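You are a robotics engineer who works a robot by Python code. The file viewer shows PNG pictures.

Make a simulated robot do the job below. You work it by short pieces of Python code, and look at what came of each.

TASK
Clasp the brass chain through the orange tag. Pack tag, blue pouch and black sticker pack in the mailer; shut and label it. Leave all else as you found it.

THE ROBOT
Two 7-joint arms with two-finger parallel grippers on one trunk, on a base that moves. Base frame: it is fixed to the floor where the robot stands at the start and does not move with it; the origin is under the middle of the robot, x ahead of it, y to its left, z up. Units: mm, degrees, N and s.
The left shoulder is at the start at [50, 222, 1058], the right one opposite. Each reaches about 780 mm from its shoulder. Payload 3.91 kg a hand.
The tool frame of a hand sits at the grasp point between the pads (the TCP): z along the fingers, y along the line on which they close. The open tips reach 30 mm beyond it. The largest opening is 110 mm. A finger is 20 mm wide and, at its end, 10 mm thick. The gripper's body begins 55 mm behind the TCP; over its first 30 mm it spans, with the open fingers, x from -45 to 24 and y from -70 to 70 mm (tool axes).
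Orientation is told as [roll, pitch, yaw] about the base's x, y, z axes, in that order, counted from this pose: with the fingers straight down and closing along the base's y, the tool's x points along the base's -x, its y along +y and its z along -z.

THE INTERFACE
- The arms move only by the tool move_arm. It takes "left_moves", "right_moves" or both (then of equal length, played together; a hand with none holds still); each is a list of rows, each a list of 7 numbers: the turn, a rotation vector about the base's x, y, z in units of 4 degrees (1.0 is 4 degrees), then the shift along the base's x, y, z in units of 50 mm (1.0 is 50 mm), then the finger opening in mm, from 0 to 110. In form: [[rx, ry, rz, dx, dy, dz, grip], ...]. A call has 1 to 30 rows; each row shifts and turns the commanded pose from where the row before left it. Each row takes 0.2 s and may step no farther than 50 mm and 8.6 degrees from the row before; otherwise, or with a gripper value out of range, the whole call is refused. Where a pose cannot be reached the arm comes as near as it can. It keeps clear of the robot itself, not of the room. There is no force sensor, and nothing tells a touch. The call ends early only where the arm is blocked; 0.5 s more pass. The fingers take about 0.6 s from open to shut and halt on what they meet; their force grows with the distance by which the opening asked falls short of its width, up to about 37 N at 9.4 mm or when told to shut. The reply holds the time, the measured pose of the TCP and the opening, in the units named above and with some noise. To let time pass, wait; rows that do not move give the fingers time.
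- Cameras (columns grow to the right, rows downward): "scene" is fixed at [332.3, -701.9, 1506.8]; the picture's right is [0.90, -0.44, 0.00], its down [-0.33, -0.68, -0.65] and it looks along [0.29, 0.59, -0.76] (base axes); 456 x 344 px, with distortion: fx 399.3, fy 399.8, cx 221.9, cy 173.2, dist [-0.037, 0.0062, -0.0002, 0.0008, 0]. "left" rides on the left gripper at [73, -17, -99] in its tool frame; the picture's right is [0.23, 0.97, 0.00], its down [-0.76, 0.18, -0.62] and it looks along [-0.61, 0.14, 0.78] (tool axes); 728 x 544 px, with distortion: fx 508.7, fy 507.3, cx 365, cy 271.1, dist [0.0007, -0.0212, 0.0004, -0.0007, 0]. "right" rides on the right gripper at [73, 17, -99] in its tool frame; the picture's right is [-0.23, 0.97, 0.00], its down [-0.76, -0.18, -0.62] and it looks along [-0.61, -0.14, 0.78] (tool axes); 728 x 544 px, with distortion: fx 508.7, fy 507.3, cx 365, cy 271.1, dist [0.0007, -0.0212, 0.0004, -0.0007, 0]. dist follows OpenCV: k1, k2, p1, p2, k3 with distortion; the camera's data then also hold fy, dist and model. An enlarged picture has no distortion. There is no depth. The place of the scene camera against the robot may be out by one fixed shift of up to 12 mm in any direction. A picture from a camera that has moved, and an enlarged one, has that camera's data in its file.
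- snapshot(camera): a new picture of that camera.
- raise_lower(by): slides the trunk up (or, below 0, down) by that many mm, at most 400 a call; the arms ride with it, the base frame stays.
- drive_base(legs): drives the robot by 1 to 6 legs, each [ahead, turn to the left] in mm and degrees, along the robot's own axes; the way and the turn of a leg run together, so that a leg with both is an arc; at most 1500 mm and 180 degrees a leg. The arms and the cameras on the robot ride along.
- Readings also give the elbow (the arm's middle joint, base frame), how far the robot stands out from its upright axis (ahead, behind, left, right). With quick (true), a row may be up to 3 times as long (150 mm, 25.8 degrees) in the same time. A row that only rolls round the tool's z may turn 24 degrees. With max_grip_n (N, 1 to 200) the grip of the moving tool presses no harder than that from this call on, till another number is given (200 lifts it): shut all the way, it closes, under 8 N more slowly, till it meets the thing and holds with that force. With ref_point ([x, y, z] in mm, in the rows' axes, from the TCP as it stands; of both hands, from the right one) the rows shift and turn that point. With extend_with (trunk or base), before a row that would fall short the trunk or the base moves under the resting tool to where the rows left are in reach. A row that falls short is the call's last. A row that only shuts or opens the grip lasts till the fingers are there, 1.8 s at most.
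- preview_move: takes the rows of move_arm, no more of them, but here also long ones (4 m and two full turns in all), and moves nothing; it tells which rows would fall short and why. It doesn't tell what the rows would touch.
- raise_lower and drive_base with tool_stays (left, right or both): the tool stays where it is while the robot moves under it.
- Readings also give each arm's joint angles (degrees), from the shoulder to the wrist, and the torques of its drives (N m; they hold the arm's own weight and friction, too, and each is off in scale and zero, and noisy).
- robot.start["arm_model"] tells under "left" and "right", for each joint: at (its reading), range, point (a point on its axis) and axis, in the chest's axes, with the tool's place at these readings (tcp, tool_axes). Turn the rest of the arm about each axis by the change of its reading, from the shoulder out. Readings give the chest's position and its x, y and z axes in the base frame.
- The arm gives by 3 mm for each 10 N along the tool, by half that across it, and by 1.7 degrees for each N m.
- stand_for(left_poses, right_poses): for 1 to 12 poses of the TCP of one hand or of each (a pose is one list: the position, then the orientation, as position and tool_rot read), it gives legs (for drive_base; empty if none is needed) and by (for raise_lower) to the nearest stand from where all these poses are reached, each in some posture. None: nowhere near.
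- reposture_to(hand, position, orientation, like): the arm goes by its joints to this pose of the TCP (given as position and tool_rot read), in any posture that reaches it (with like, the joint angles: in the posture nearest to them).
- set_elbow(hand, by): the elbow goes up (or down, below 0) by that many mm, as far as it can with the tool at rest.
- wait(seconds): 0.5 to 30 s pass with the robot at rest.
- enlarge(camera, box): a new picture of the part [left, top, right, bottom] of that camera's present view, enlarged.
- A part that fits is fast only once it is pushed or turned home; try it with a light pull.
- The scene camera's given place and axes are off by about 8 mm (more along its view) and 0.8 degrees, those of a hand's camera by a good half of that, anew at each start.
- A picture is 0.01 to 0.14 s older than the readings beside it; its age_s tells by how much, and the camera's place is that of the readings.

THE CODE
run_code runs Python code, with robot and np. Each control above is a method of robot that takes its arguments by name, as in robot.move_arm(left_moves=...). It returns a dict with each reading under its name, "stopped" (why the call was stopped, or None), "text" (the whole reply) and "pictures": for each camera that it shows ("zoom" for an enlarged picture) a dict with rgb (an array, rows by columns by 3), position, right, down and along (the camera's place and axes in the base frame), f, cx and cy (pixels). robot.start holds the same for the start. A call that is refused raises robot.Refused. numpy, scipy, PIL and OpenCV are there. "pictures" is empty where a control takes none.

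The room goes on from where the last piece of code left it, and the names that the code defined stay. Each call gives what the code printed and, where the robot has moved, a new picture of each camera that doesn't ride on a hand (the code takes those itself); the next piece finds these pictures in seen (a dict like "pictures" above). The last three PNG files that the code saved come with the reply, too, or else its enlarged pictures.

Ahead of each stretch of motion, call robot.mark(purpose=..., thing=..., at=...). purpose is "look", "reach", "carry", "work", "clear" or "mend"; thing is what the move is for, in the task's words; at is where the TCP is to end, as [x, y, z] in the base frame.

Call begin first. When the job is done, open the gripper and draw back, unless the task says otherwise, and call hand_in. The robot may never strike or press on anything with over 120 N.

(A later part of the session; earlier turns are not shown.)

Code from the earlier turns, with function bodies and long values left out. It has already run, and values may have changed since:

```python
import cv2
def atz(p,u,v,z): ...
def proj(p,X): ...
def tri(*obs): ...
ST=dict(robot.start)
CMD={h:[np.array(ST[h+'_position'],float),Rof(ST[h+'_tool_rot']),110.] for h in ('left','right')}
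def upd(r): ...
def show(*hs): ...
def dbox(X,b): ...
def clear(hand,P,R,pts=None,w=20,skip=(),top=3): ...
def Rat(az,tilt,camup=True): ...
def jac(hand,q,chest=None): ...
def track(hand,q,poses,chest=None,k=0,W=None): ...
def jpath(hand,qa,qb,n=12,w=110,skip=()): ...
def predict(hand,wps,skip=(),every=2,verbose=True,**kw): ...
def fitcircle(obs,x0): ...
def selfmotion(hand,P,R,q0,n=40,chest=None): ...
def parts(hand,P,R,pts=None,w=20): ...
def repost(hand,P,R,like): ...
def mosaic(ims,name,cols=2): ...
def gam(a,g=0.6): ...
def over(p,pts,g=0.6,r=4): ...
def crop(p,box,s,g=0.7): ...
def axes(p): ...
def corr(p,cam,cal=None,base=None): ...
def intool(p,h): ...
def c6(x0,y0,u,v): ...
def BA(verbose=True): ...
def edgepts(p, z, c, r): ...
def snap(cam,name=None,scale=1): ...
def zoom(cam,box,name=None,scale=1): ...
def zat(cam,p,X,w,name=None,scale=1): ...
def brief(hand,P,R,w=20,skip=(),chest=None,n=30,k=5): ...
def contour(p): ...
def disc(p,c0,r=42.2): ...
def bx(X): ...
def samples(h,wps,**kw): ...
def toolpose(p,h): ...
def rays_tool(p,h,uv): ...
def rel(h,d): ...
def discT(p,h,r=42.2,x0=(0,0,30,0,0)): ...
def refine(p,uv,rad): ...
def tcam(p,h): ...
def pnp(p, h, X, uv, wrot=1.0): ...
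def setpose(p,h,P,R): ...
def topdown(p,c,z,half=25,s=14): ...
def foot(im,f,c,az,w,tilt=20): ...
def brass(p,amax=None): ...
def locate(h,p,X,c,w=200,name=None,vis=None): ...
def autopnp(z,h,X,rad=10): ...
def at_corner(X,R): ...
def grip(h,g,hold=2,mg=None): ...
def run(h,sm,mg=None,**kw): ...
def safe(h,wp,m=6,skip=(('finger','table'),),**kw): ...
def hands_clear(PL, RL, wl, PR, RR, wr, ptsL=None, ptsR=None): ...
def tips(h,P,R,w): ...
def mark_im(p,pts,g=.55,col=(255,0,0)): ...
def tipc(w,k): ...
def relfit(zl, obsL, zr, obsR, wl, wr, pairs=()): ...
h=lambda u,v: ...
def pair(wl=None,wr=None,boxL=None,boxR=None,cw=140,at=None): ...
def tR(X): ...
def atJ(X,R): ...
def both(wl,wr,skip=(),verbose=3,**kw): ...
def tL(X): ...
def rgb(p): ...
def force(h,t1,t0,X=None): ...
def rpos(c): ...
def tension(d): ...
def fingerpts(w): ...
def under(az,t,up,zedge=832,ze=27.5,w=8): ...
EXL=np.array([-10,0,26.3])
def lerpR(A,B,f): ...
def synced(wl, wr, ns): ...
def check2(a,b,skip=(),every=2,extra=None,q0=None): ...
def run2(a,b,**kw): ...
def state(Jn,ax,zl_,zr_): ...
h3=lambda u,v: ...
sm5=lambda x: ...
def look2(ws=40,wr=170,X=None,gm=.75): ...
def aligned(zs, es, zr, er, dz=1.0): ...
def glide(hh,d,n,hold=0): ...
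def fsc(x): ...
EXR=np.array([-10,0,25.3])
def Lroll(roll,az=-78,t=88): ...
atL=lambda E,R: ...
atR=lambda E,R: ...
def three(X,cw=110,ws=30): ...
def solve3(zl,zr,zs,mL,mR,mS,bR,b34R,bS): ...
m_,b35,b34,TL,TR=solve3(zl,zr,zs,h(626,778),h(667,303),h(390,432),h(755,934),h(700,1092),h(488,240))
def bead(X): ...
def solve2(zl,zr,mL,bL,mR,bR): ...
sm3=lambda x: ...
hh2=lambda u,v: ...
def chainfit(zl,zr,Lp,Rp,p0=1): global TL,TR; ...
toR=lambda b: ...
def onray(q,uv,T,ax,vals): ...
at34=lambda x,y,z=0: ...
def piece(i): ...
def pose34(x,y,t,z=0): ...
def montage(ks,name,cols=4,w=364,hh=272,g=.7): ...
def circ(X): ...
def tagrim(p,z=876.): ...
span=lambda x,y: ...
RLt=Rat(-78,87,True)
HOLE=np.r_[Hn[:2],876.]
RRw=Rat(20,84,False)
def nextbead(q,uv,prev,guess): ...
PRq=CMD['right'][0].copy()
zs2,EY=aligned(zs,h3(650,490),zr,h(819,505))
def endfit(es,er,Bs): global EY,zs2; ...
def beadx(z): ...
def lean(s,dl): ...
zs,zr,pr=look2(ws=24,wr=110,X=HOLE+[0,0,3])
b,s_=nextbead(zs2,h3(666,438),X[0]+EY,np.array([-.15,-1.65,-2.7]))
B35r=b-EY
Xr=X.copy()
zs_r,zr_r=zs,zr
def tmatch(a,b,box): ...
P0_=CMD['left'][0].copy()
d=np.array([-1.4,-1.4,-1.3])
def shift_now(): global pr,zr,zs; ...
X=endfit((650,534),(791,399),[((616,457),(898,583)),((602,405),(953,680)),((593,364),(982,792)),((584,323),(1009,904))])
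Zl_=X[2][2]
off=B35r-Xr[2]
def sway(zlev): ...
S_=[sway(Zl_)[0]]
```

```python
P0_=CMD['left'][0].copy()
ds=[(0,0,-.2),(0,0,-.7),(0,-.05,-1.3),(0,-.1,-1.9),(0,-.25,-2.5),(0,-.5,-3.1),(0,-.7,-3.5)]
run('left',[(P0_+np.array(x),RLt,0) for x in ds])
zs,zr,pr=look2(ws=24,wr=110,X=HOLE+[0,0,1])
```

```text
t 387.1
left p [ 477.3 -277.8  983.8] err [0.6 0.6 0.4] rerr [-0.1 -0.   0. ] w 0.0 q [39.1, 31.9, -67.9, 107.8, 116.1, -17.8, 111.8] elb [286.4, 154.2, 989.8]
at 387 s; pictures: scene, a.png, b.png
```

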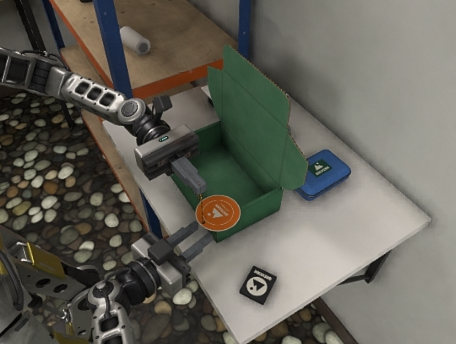

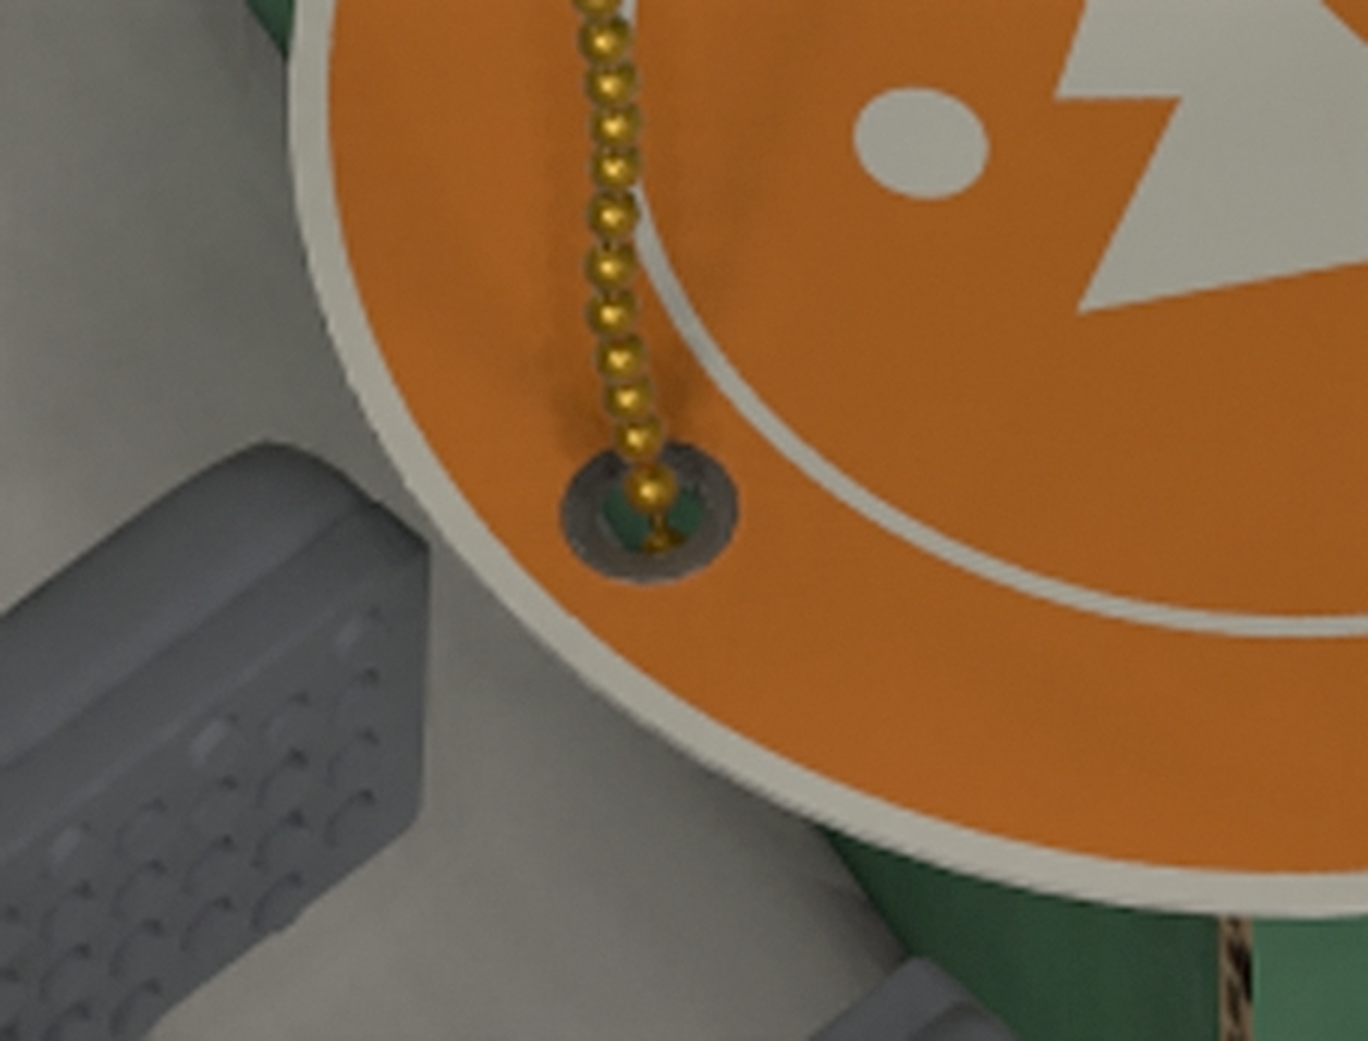

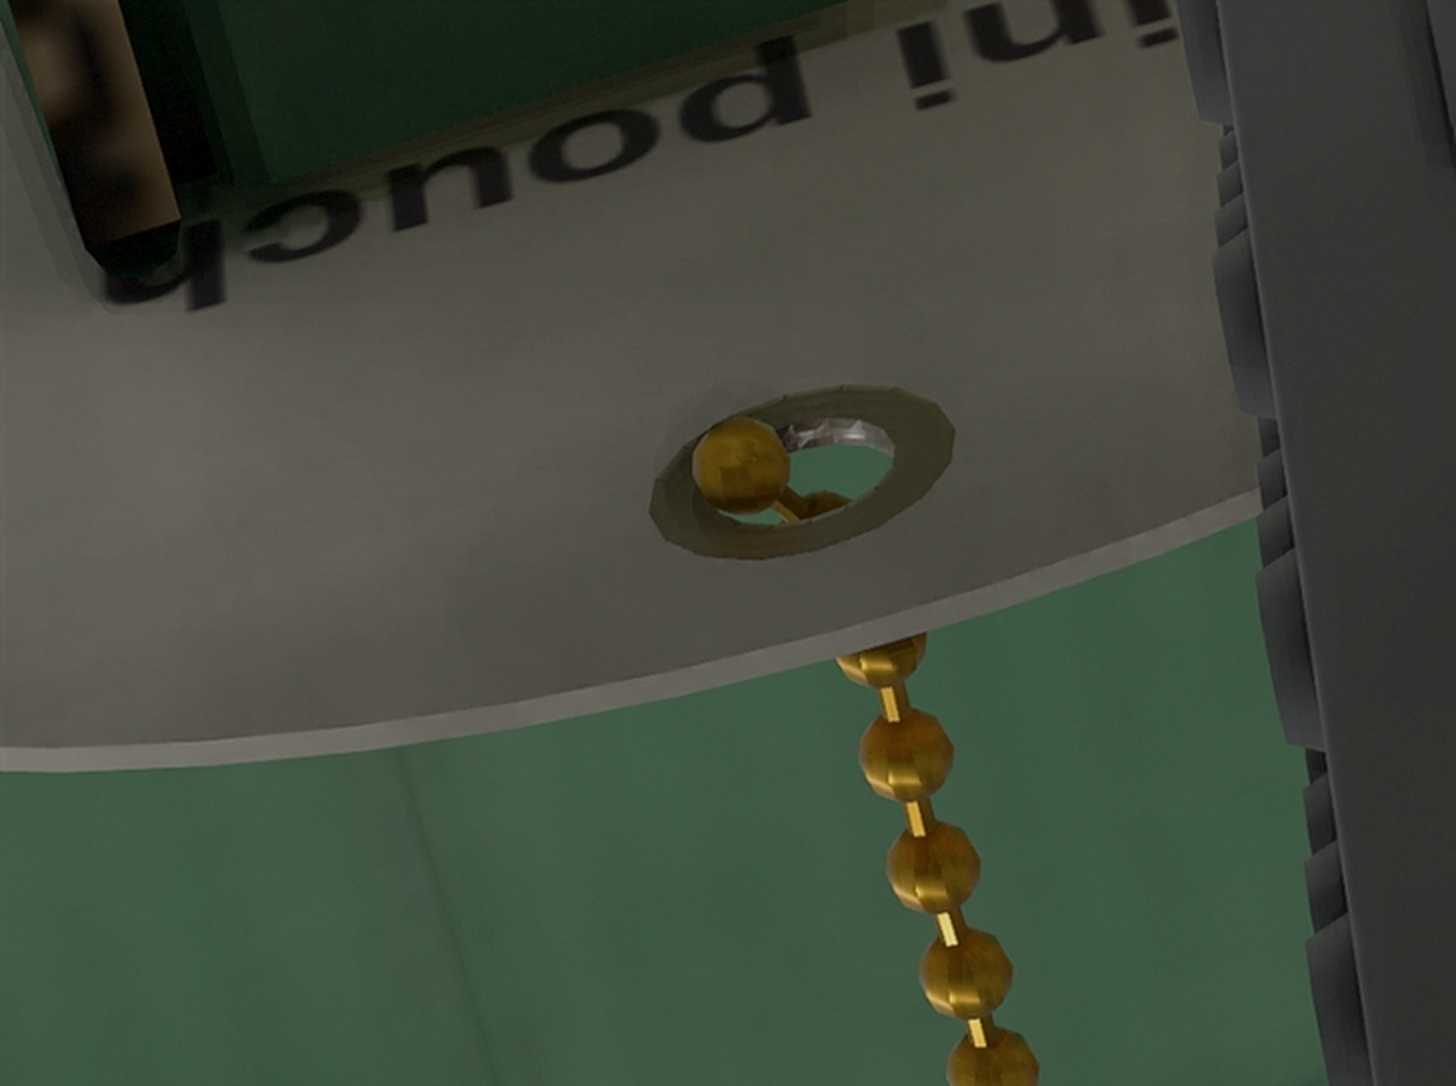

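```python
P0_=CMD['left'][0].copy();n=12
D=np.array([.7,-1.3,-33.6])
a_=[(P0_+np.r_[D[:2]*sm3(i/4),D[2]*(sm3(i/n)*.6+.4*(i/n)**1.5)],RLt,0) for i in range(1,n+1)]
PRn=PRq+RRw@np.array([0,1.6,4.0])
b_=[(PRq+(PRn-PRq)*sm3(i/6),RRw,28 if i<5 else 16) for i in range(1,n+1)]
print(np.round([x[0][2]-P0_[2] for x in a_],1),hands_clear(*a_[-1],*b_[-1])[0],clear('right',PRn,RRw,None,28))
robot.mark(purpose='mend',thing='brass chain through the eyelet of the orange tag',at=[float(x) for x in P0_+D])
run2(a_,b_)
upd(robot.wait(seconds=1.0))
zs,zr,pr=look2(ws=44,wr=190,X=HOLE+[0,0,-19])
```

```text
[ -0.7  -2.4  -4.8  -7.8 -11.2 -14.8 -18.6 -22.2 -25.7 -28.9 -31.6 -33.6] (26.6, 'lbody', 'rbody') [(12, 'finger', 'tag'), (14, 'finger', 'box'), (39, 'body', 'table')]
t 389.8
left p [ 478.4 -278.5  950. ] err [1.  1.2 0.2] rerr [-0.1 -0.   0.1] w 0.0 q [32.1, 29.0, -63.5, 102.8, 118.4, -22.3, 102.7] elb [267.0, 140.2, 962.1]
right p [ 455.9 -312.2  854.7] err [-1.2 -1.3  1.7] rerr [-0.  -0.   0.1] w 16.2 q [20.5, 47.4, -88.8, 116.8, -69.5, -65.1, 108.0] elb [254.0, -640.9, 983.1]
at 391 s; pictures: scene, a.png, b.png
```

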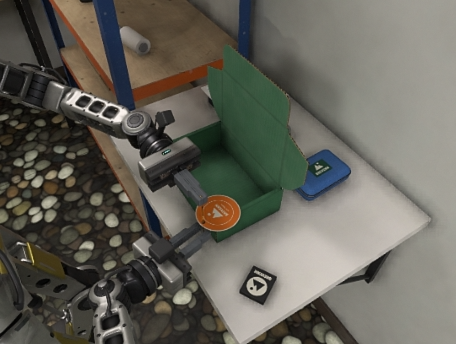

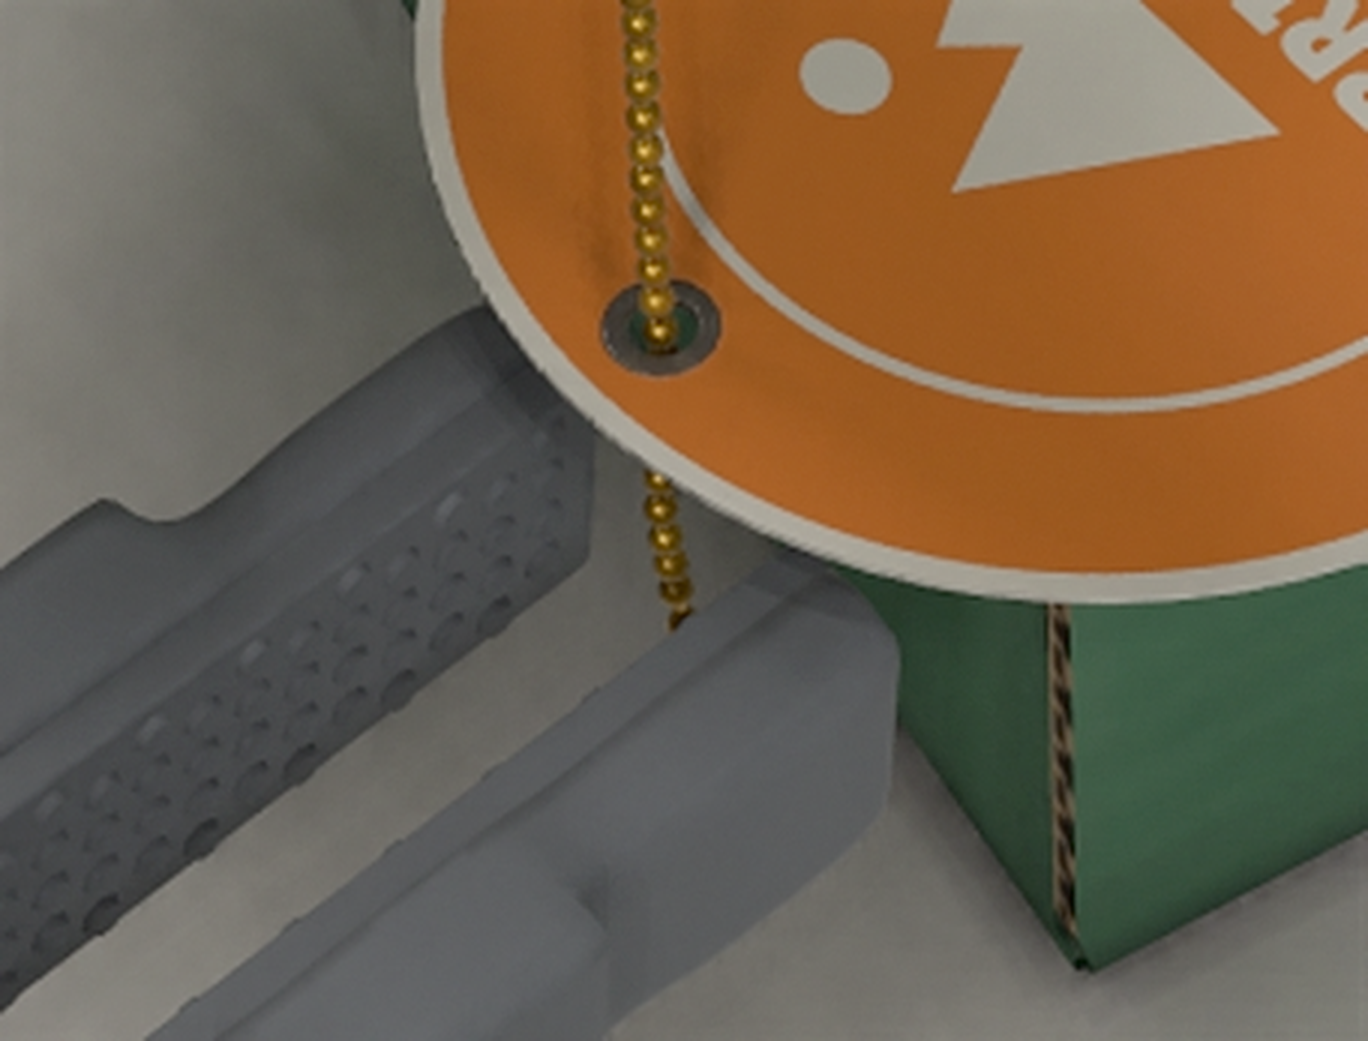

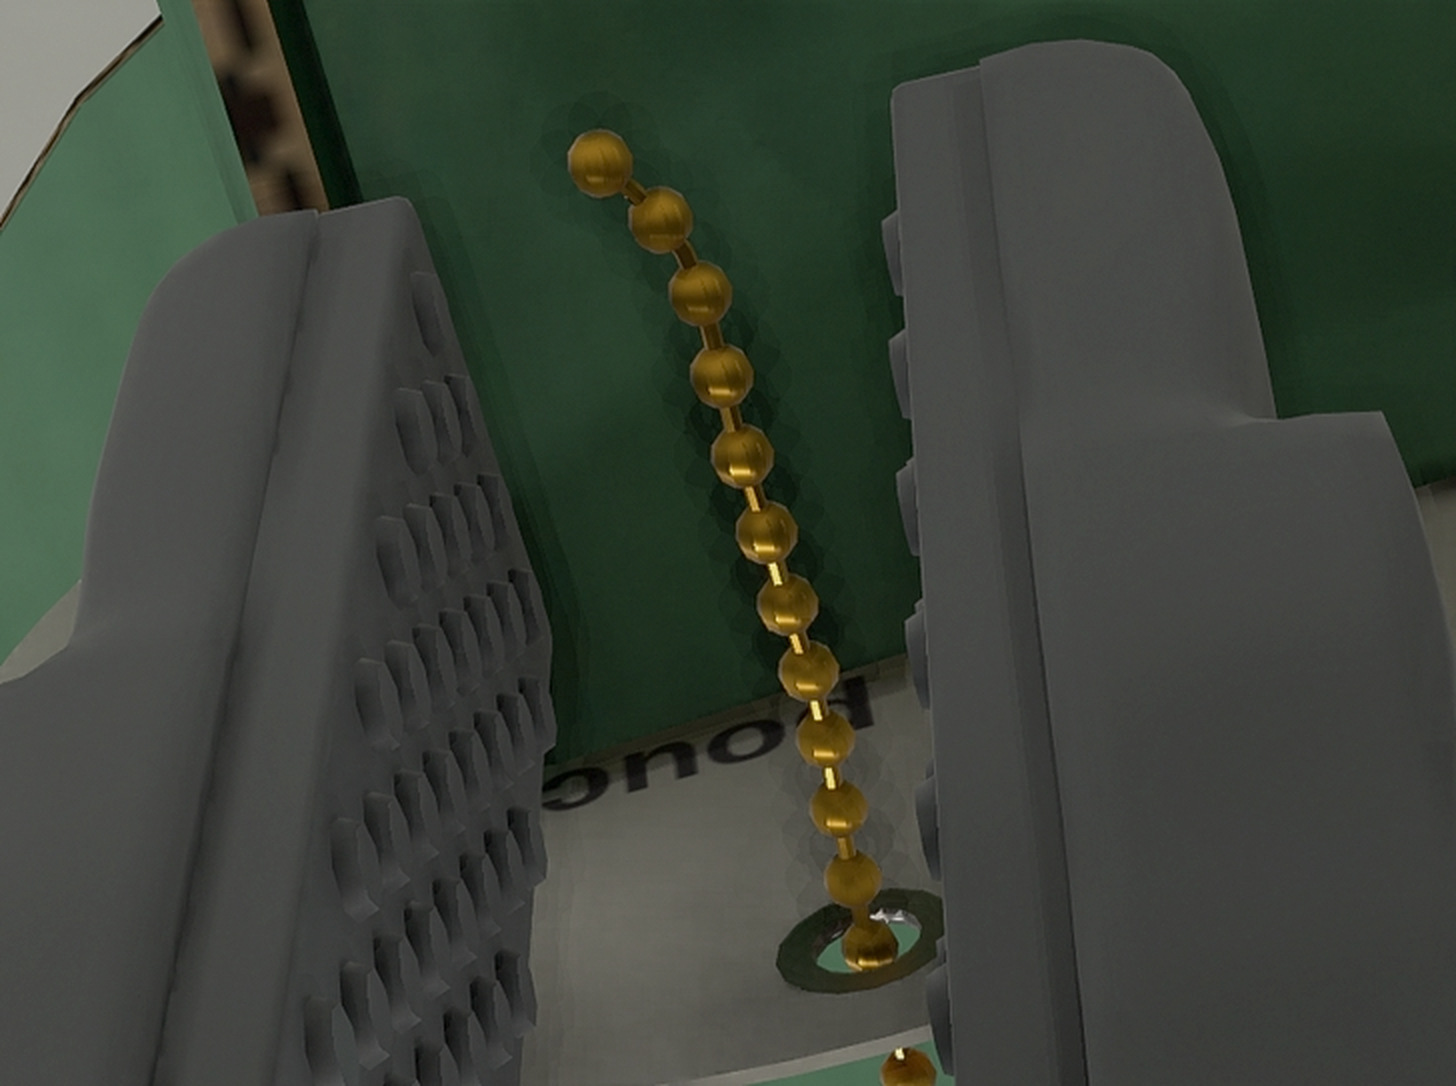

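```python
import inspect
print(EXL,EXR,b35)
zs,zr,pr=look2(ws=40,wr=170,X=HOLE+[0,0,-14])
```

```text
[-10.    0.   26.3] [-10.    0.   25.3] [11.4  1.7 28.6]
at 391 s; pictures: a.png, b.png
```

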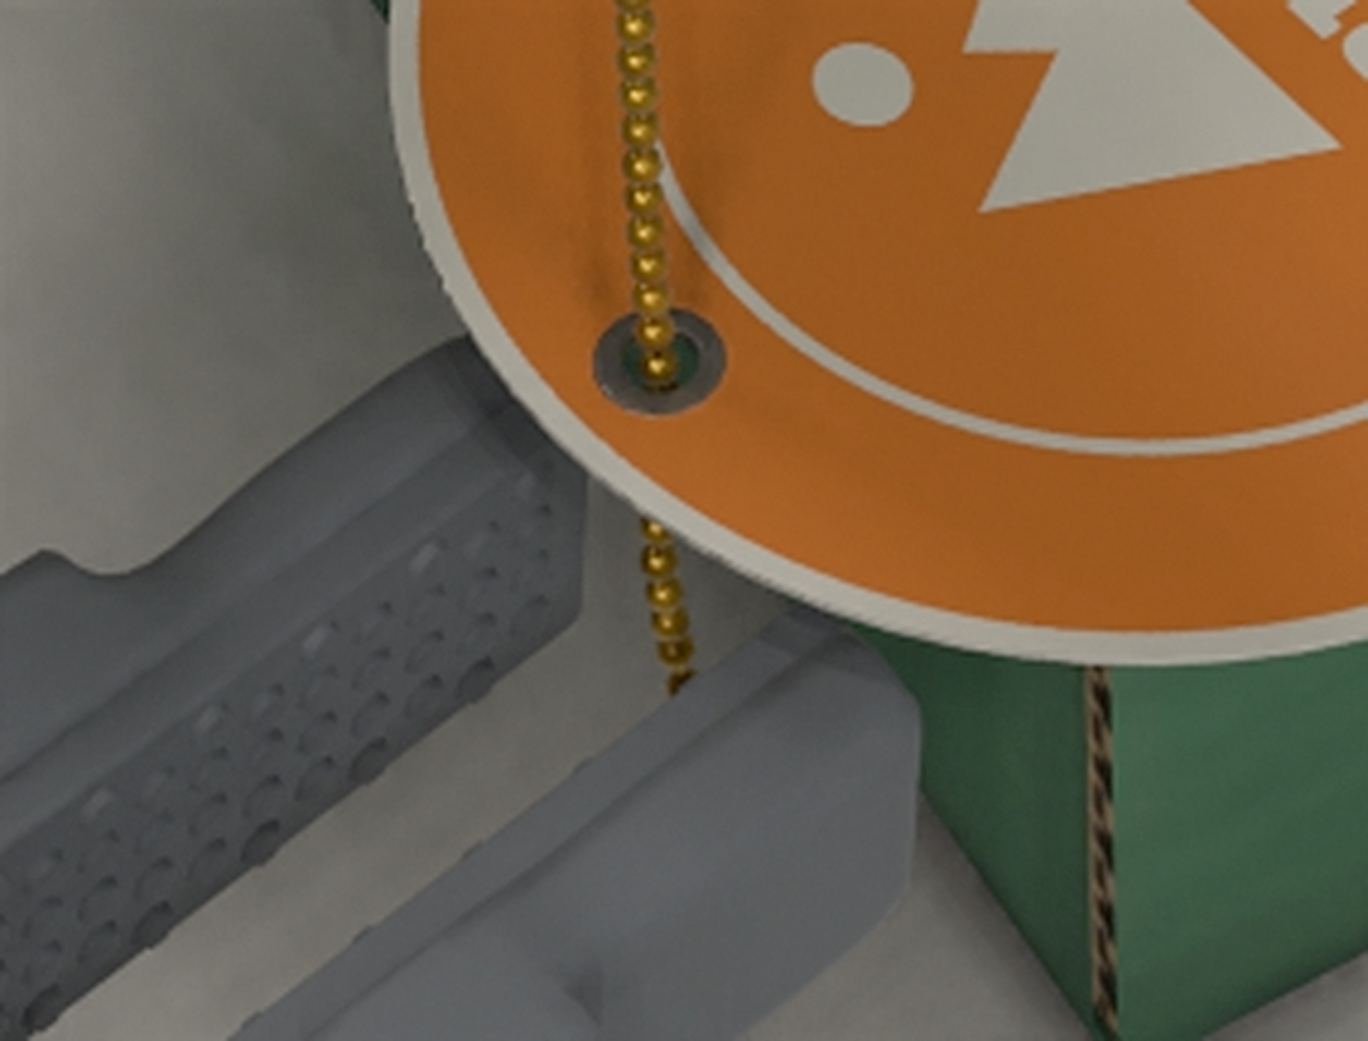

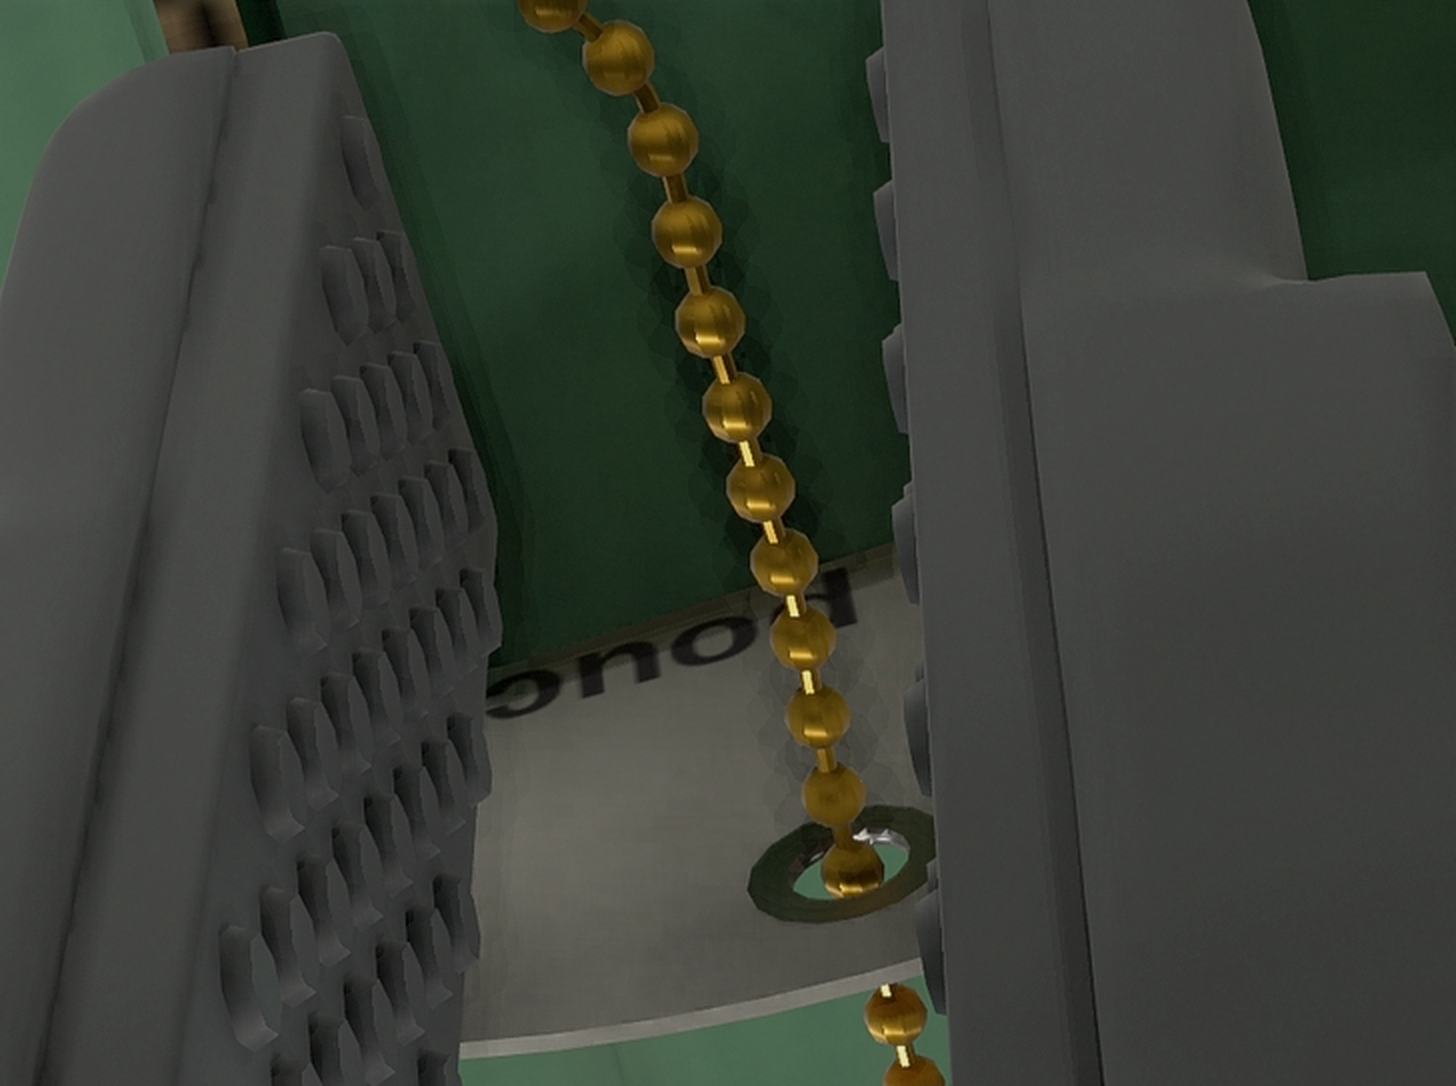

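```python
zs,zr,pr=look2(ws=40,wr=200,X=HOLE+[0,0,-20])
print(ST['text'])
```

```text
t: 0.0
left_position: [400.2, -59.0, 1045.3]
left_tool_rot: [0.0, 0.1, 0.0]
left_width: 109.9
left_joint angles: [98.8, -1.7, -65.8, 77.3, 93.9, -115.2, 81.8]
left_joint torques: [13.74, 0.34, 6.17, -0.1, -0.14, -0.03, -0.13]
left_elbow: [343.7, 195.0, 1113.0]
right_position: [326.3, -454.7, 952.8]
right_tool_rot: [0.0, 0.0, 0.0]
right_width: 109.9
right_joint angles: [14.0, 113.4, -15.3, 109.8, 111.5, -82.5, 12.3]
right_joint torques: [4.92, 10.41, 4.98, -2.26, 0.05, 0.03, 0.07]
right_elbow: [38.2, -497.4, 1173.1]
trunk travel left (down, up): [-300.0, 182.0]
robot x, y, heading: [-0.3, -2.2, 0.1]
stands out: [444.0, 293.0, 293.0, 562.0]
chest position: [-0.5, 0.1, 1058.7]
chest axes: [[1.0, 0.0, 0.0], [0.0, 1.0, 0.0], [0.0, 0.0, 1.0]]
at 391 s; pictures: a.png, b.png
```

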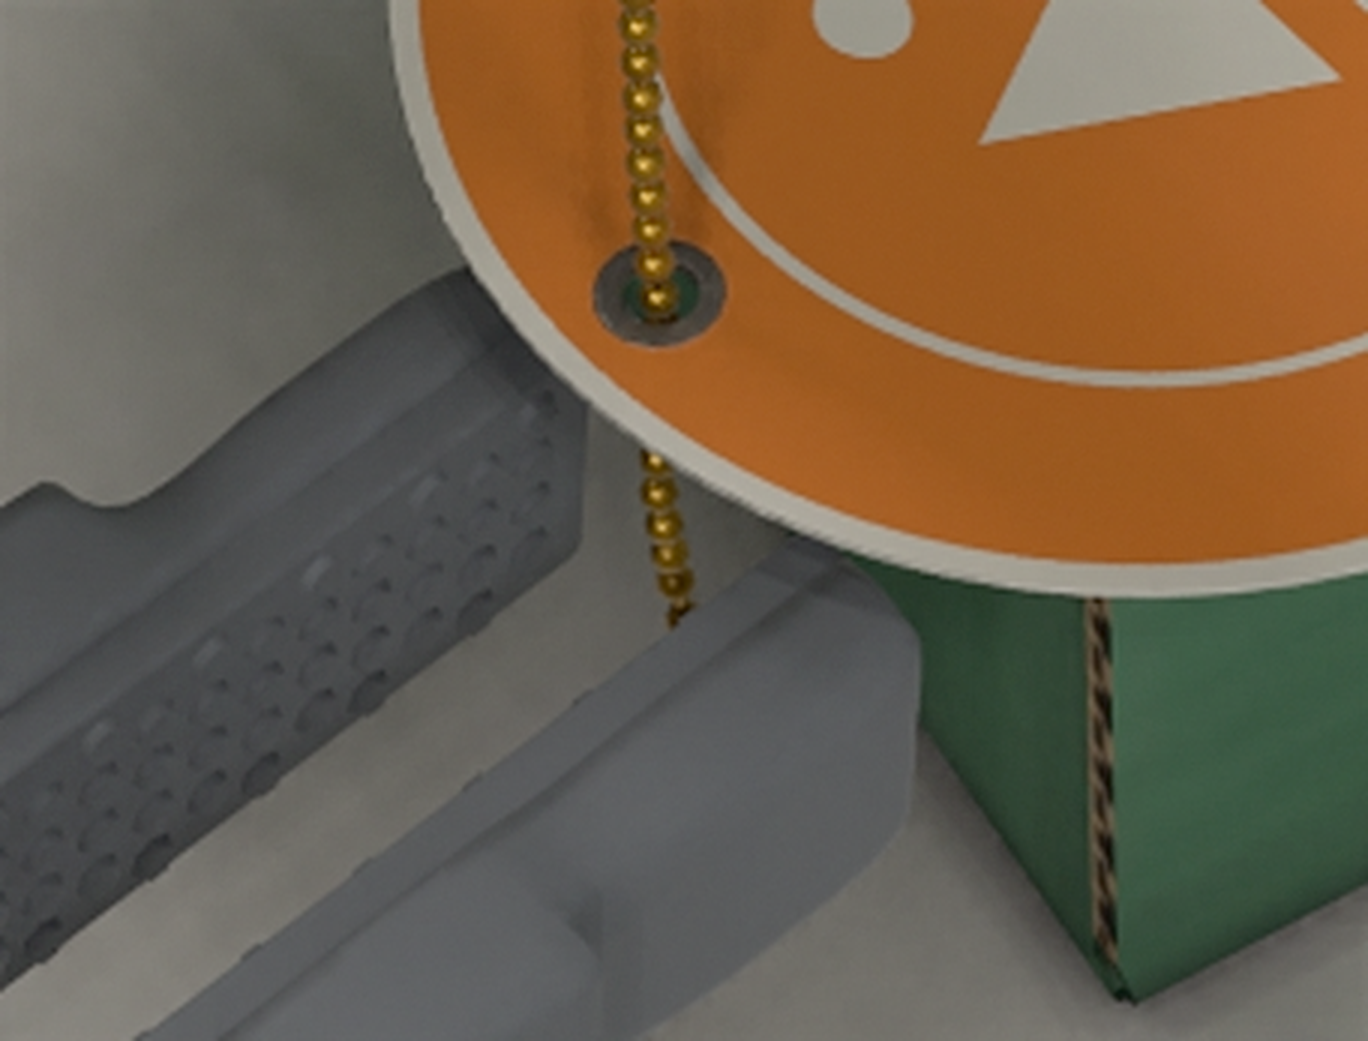

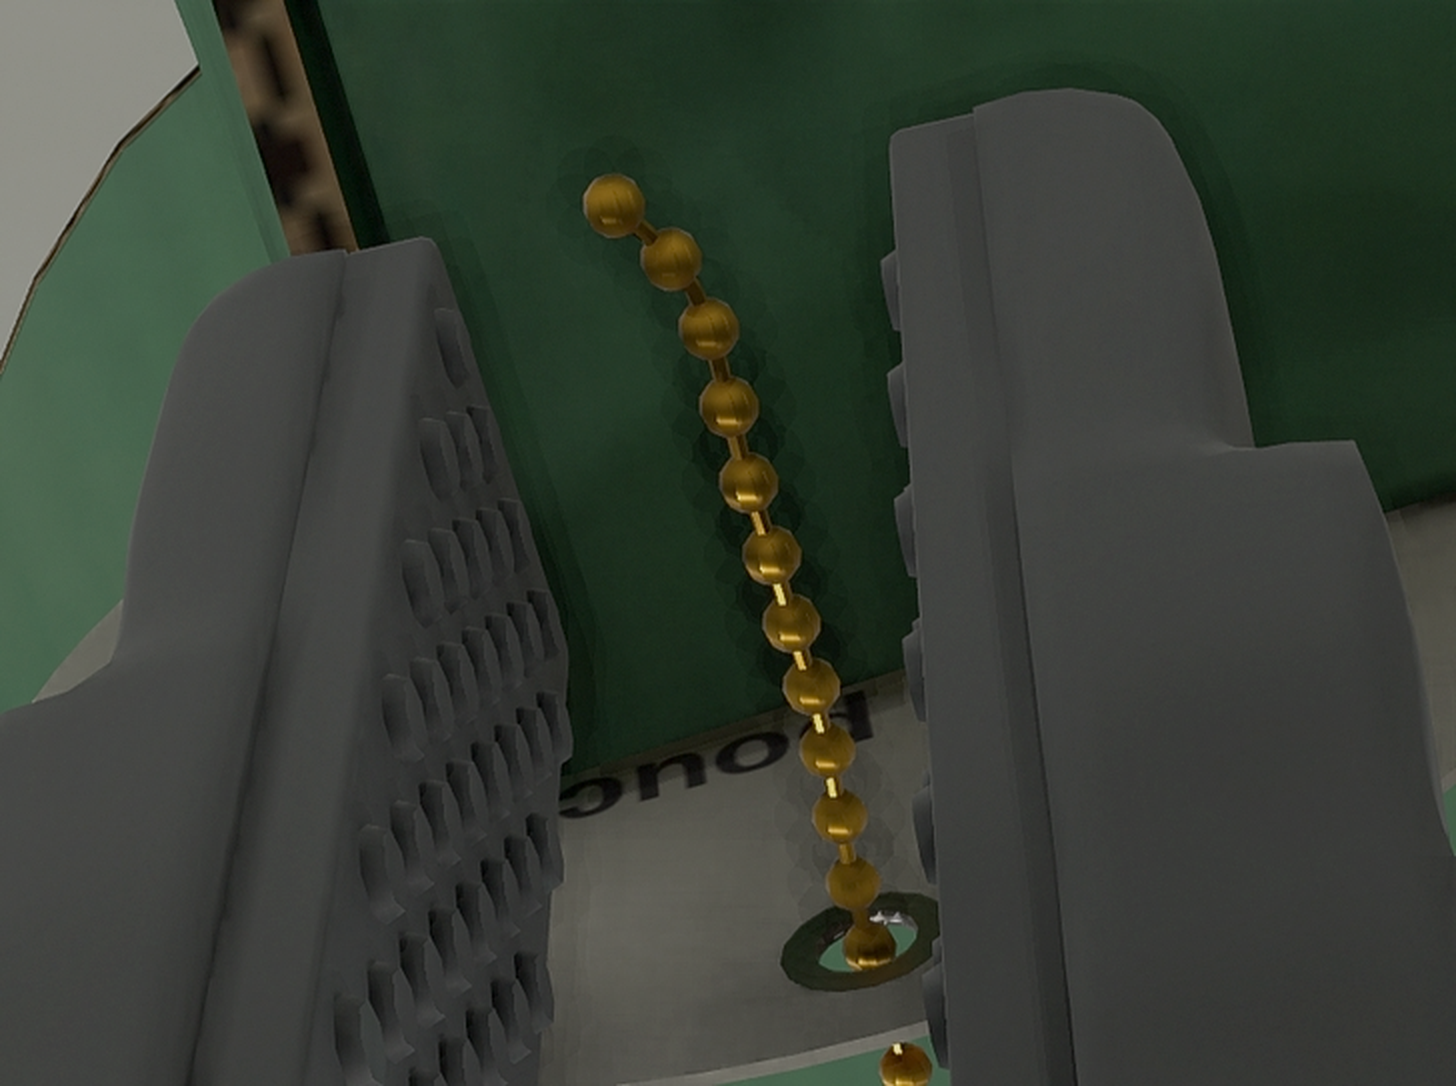

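```python
Bs=[((684,614),(670,258)),((675,583),(709,329)),((669,555),(729,407)),((663,526),(749,483)),((659,493),(772,556)),((655,459),(791,623))]
X=endfit((660,293),(868,942),Bs)
TR=toolpose(zr,'right')
with np.printoptions(precision=2):
    print('TR',TR[0],'EY',EY,tR(EY))
    B=[x+EY for x in X]
    b,s=nextbead(zr,h(613,205),B[0],B[0]-B[1]);print('35',tR(b),s)
    for x in B: print(tR(x))
    for k,uv in (((1,1),(893,132)),((1,-1),(432,238))):
        print(k,proj(zr,TR[0]+TR[1]@tipc(ST['right_width'],k))*2,uv)
    for k in ((1,1),(-1,1),(1,-1),(-1,-1)):
        print(k,proj(zs2,TR[0]+TR[1]@tipc(ST['right_width'],k))*3)
print(ST['right_width'])
```

```text
[[  0.19  -0.52 -32.38]
 [ -0.16   0.01 -29.4 ]
 [ -0.44  -0.06 -26.22]
 [ -0.7   -0.09 -23.03]
 [ -0.76   0.05 -19.77]
 [ -0.74   0.21 -16.64]] [np.float64(0.21), np.float64(0.03), np.float64(0.04), np.float64(0.06), np.float64(0.06), np.float64(0.15)] [3.05 3.2  3.2  3.26 3.13]
tip [  0.5  -1.1 -35.4] hook 12.0 az -57.0
TR [ 456.93 -311.86  853.77] EY [ 483.42 -301.55  876.29] [-25.36   0.48  25.93]
35 [ 9.43 -1.85 29.61] 0.5289016215717658
[ 6.85 -0.06 29.29]
[ 3.9   0.56 28.84]
[ 0.76  0.59 28.22]
[-2.38  0.65 27.64]
[-5.62  0.8  27.29]
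[-8.74  0.94 27.04]
(1, 1) [890.45 130.39] (893, 132)
(1, -1) [430.   233.02] (432, 238)
(1, 1) [583.66 547.54]
(-1, 1) [595.63 338.9 ]
(1, -1) [800.47 730.69]
(-1, -1) [816.38 523.04]
16.2
at 391 s; pictures: none, as the robot has not moved
```

```python
P0_,R0_,g=CMD['right'];d=R0_@np.array([-2.0,0.5,2.0])
robot.mark(purpose='mend',thing='brass chain end',at=list(map(float,P0_+d)))
run('right',[(P0_+d*.4,R0_,13),(P0_+d*.85,R0_,9.5),(P0_+d,R0_,8),(P0_+d,R0_,8)])
zs,zr,pr=look2(ws=40,wr=200,X=HOLE+[0,0,-20])
```

```text
t 391.9
right p [ 458.7 -310.8  855.7] err [-0.3 -1.1  0.9] rerr [-0.  -0.   0.1] w 8.3 q [20.7, 47.4, -88.6, 117.0, -69.0, -64.9, 107.6] elb [255.0, -642.9, 982.6]
at 392 s; pictures: scene, a.png, b.png
```

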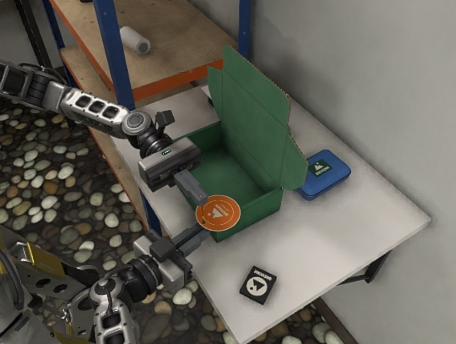

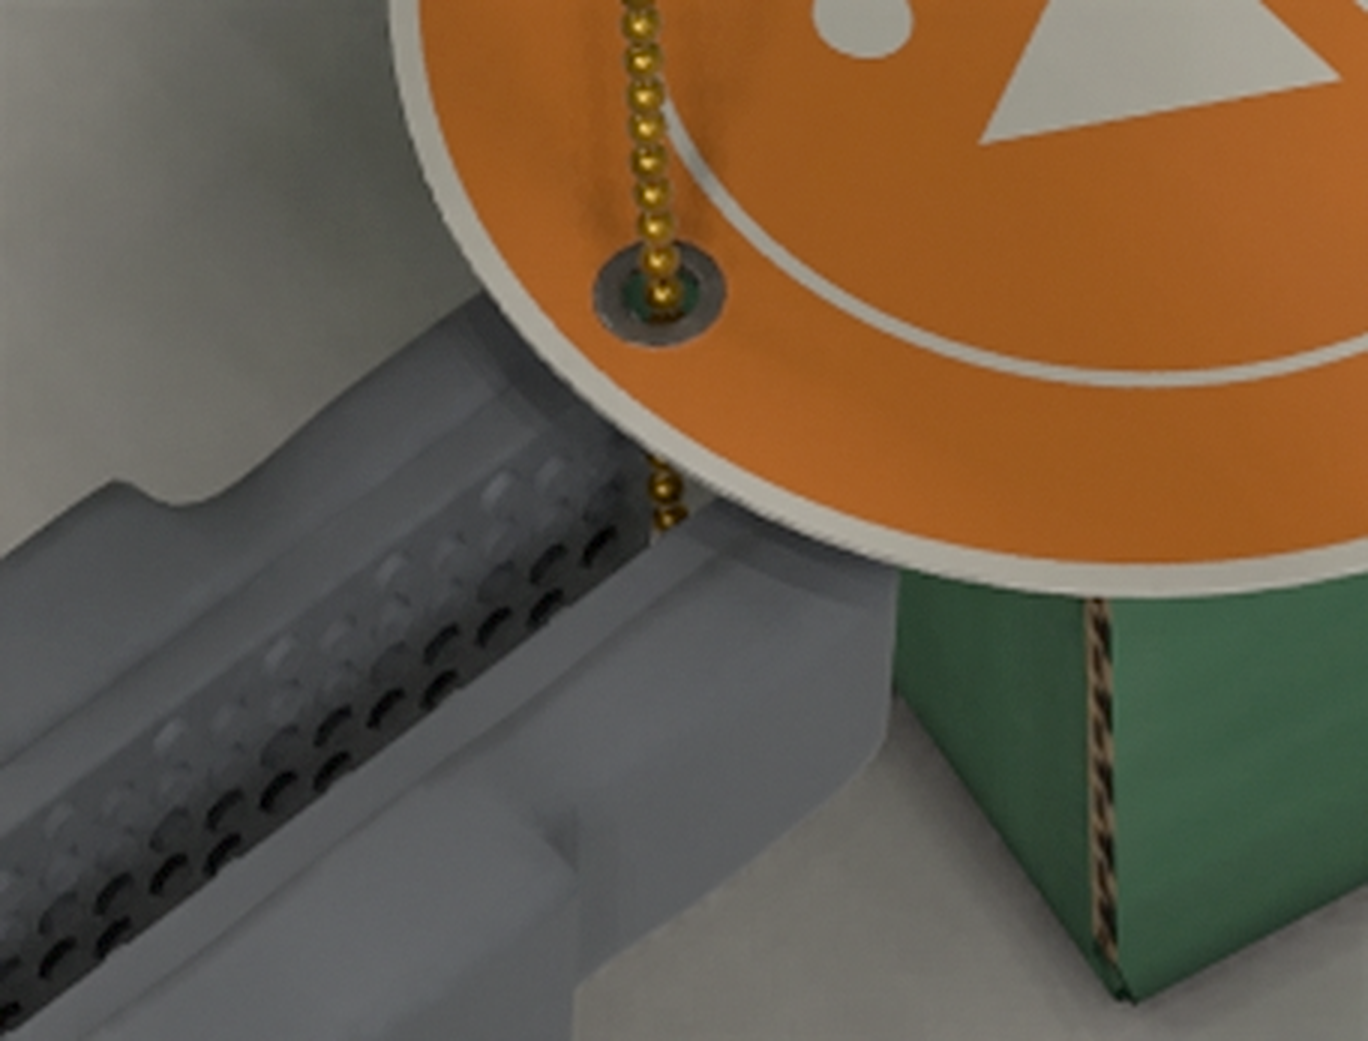

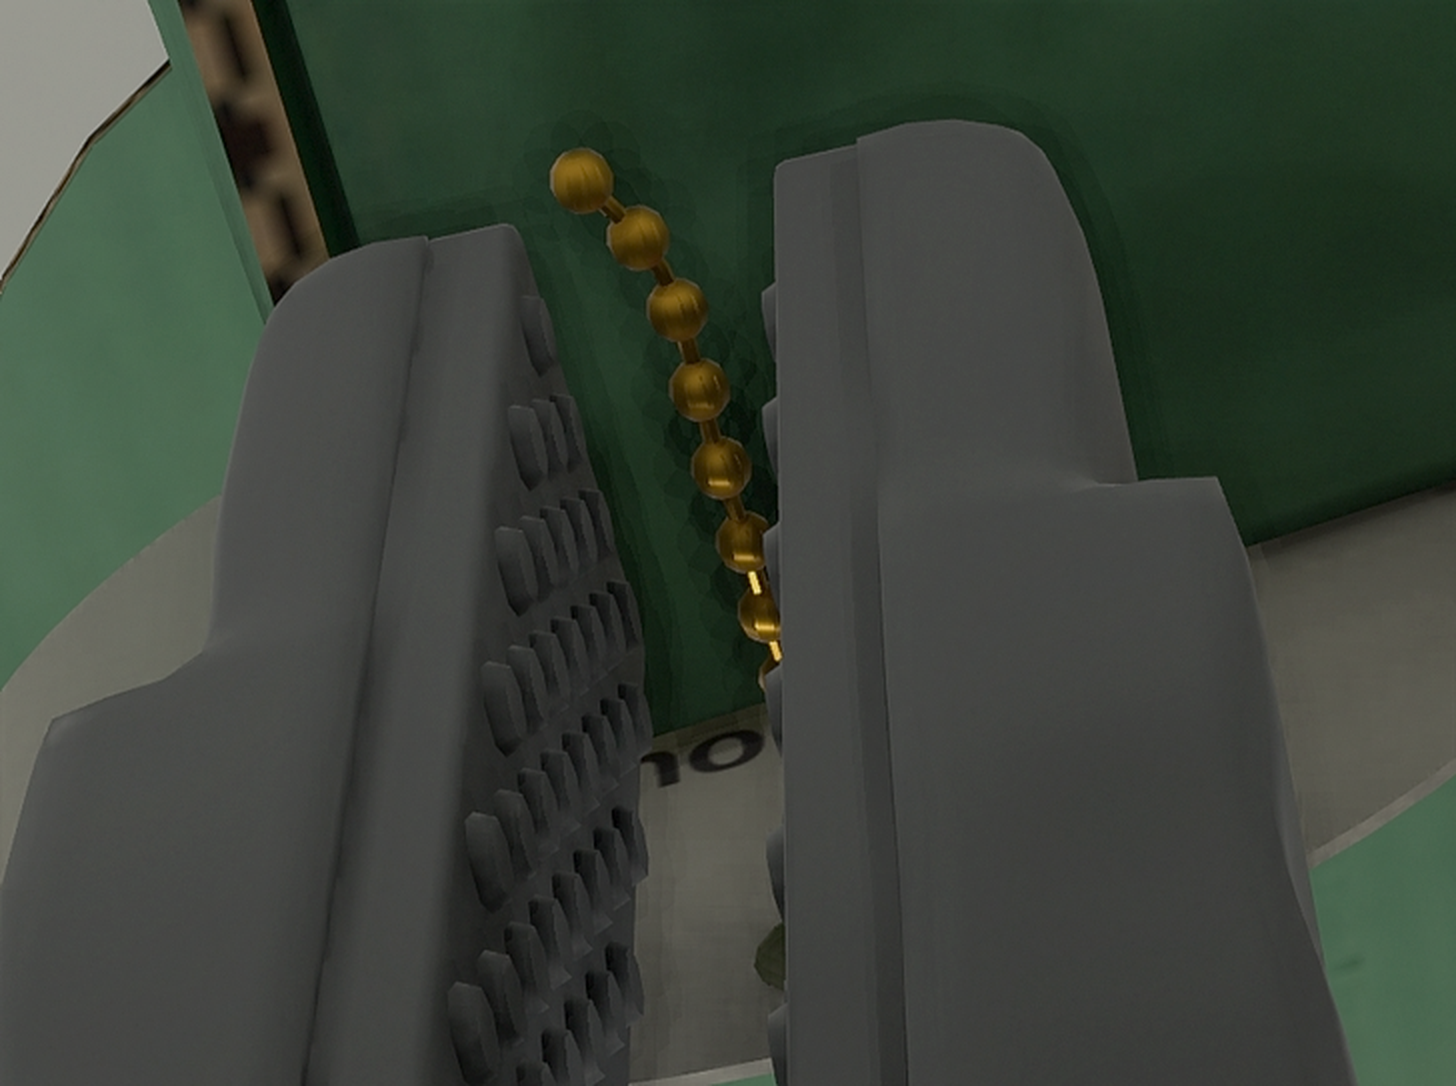

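```python
TR=toolpose(zr,'right')
for uv in ((582,181),(638,238),(677,310),(699,390),(721,468)):
    print(uv,onray(zr,uv,TR,2,(26.5,27.3,28)))
with np.printoptions(precision=2):
    print([tR(x) for x in B[:3]])
```

```text
(582, 181) [array([12.2, -1.6, 26.5]), array([11.9, -1.7, 27.3]), array([11.6, -1.8, 28. ])]
(638, 238) [array([ 9.6, -0.2, 26.5]), array([ 9.2, -0.3, 27.3]), array([ 8.9, -0.4, 28. ])]
(677, 310) [array([ 6.4,  0.5, 26.5]), array([ 6. ,  0.4, 27.3]), array([ 5.6,  0.3, 28. ])]
(699, 390) [array([ 2.9,  0.5, 26.5]), array([ 2.5,  0.4, 27.3]), array([ 2.2,  0.3, 28. ])]
(721, 468) [array([-0.5,  0.5, 26.5]), array([-1. ,  0.4, 27.3]), array([-1.3,  0.3, 28. ])]
[array([ 8.64,  0.99, 26.83]), array([ 5.69,  1.62, 26.38]), array([ 2.55,  1.65, 25.76])]
at 392 s; pictures: none, as the robot has not moved
```

```python
grip('right',0,hold=1)
zs,zr,pr=look2(ws=40,wr=200,X=HOLE+[0,0,-20])
show('left','right')
```

```text
right asked 0 reads 0.1 t 392.9 None
left p [ 478.4 -278.6  950.1] err [1.  1.1 0.3] rerr [-0.1 -0.   0.2] w 0.0 q [32.2, 29.0, -63.5, 102.8, 118.4, -22.3, 102.8] elb [267.0, 140.2, 962.1]
right p [ 458.8 -310.9  855.8] err [-0.2 -1.2  1. ] rerr [-0.  -0.   0.1] w 0.1 q [20.7, 47.4, -88.6, 117.1, -69.0, -64.9, 107.6] elb [255.0, -642.9, 982.6]
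at 393 s; pictures: scene, a.png, b.png
```

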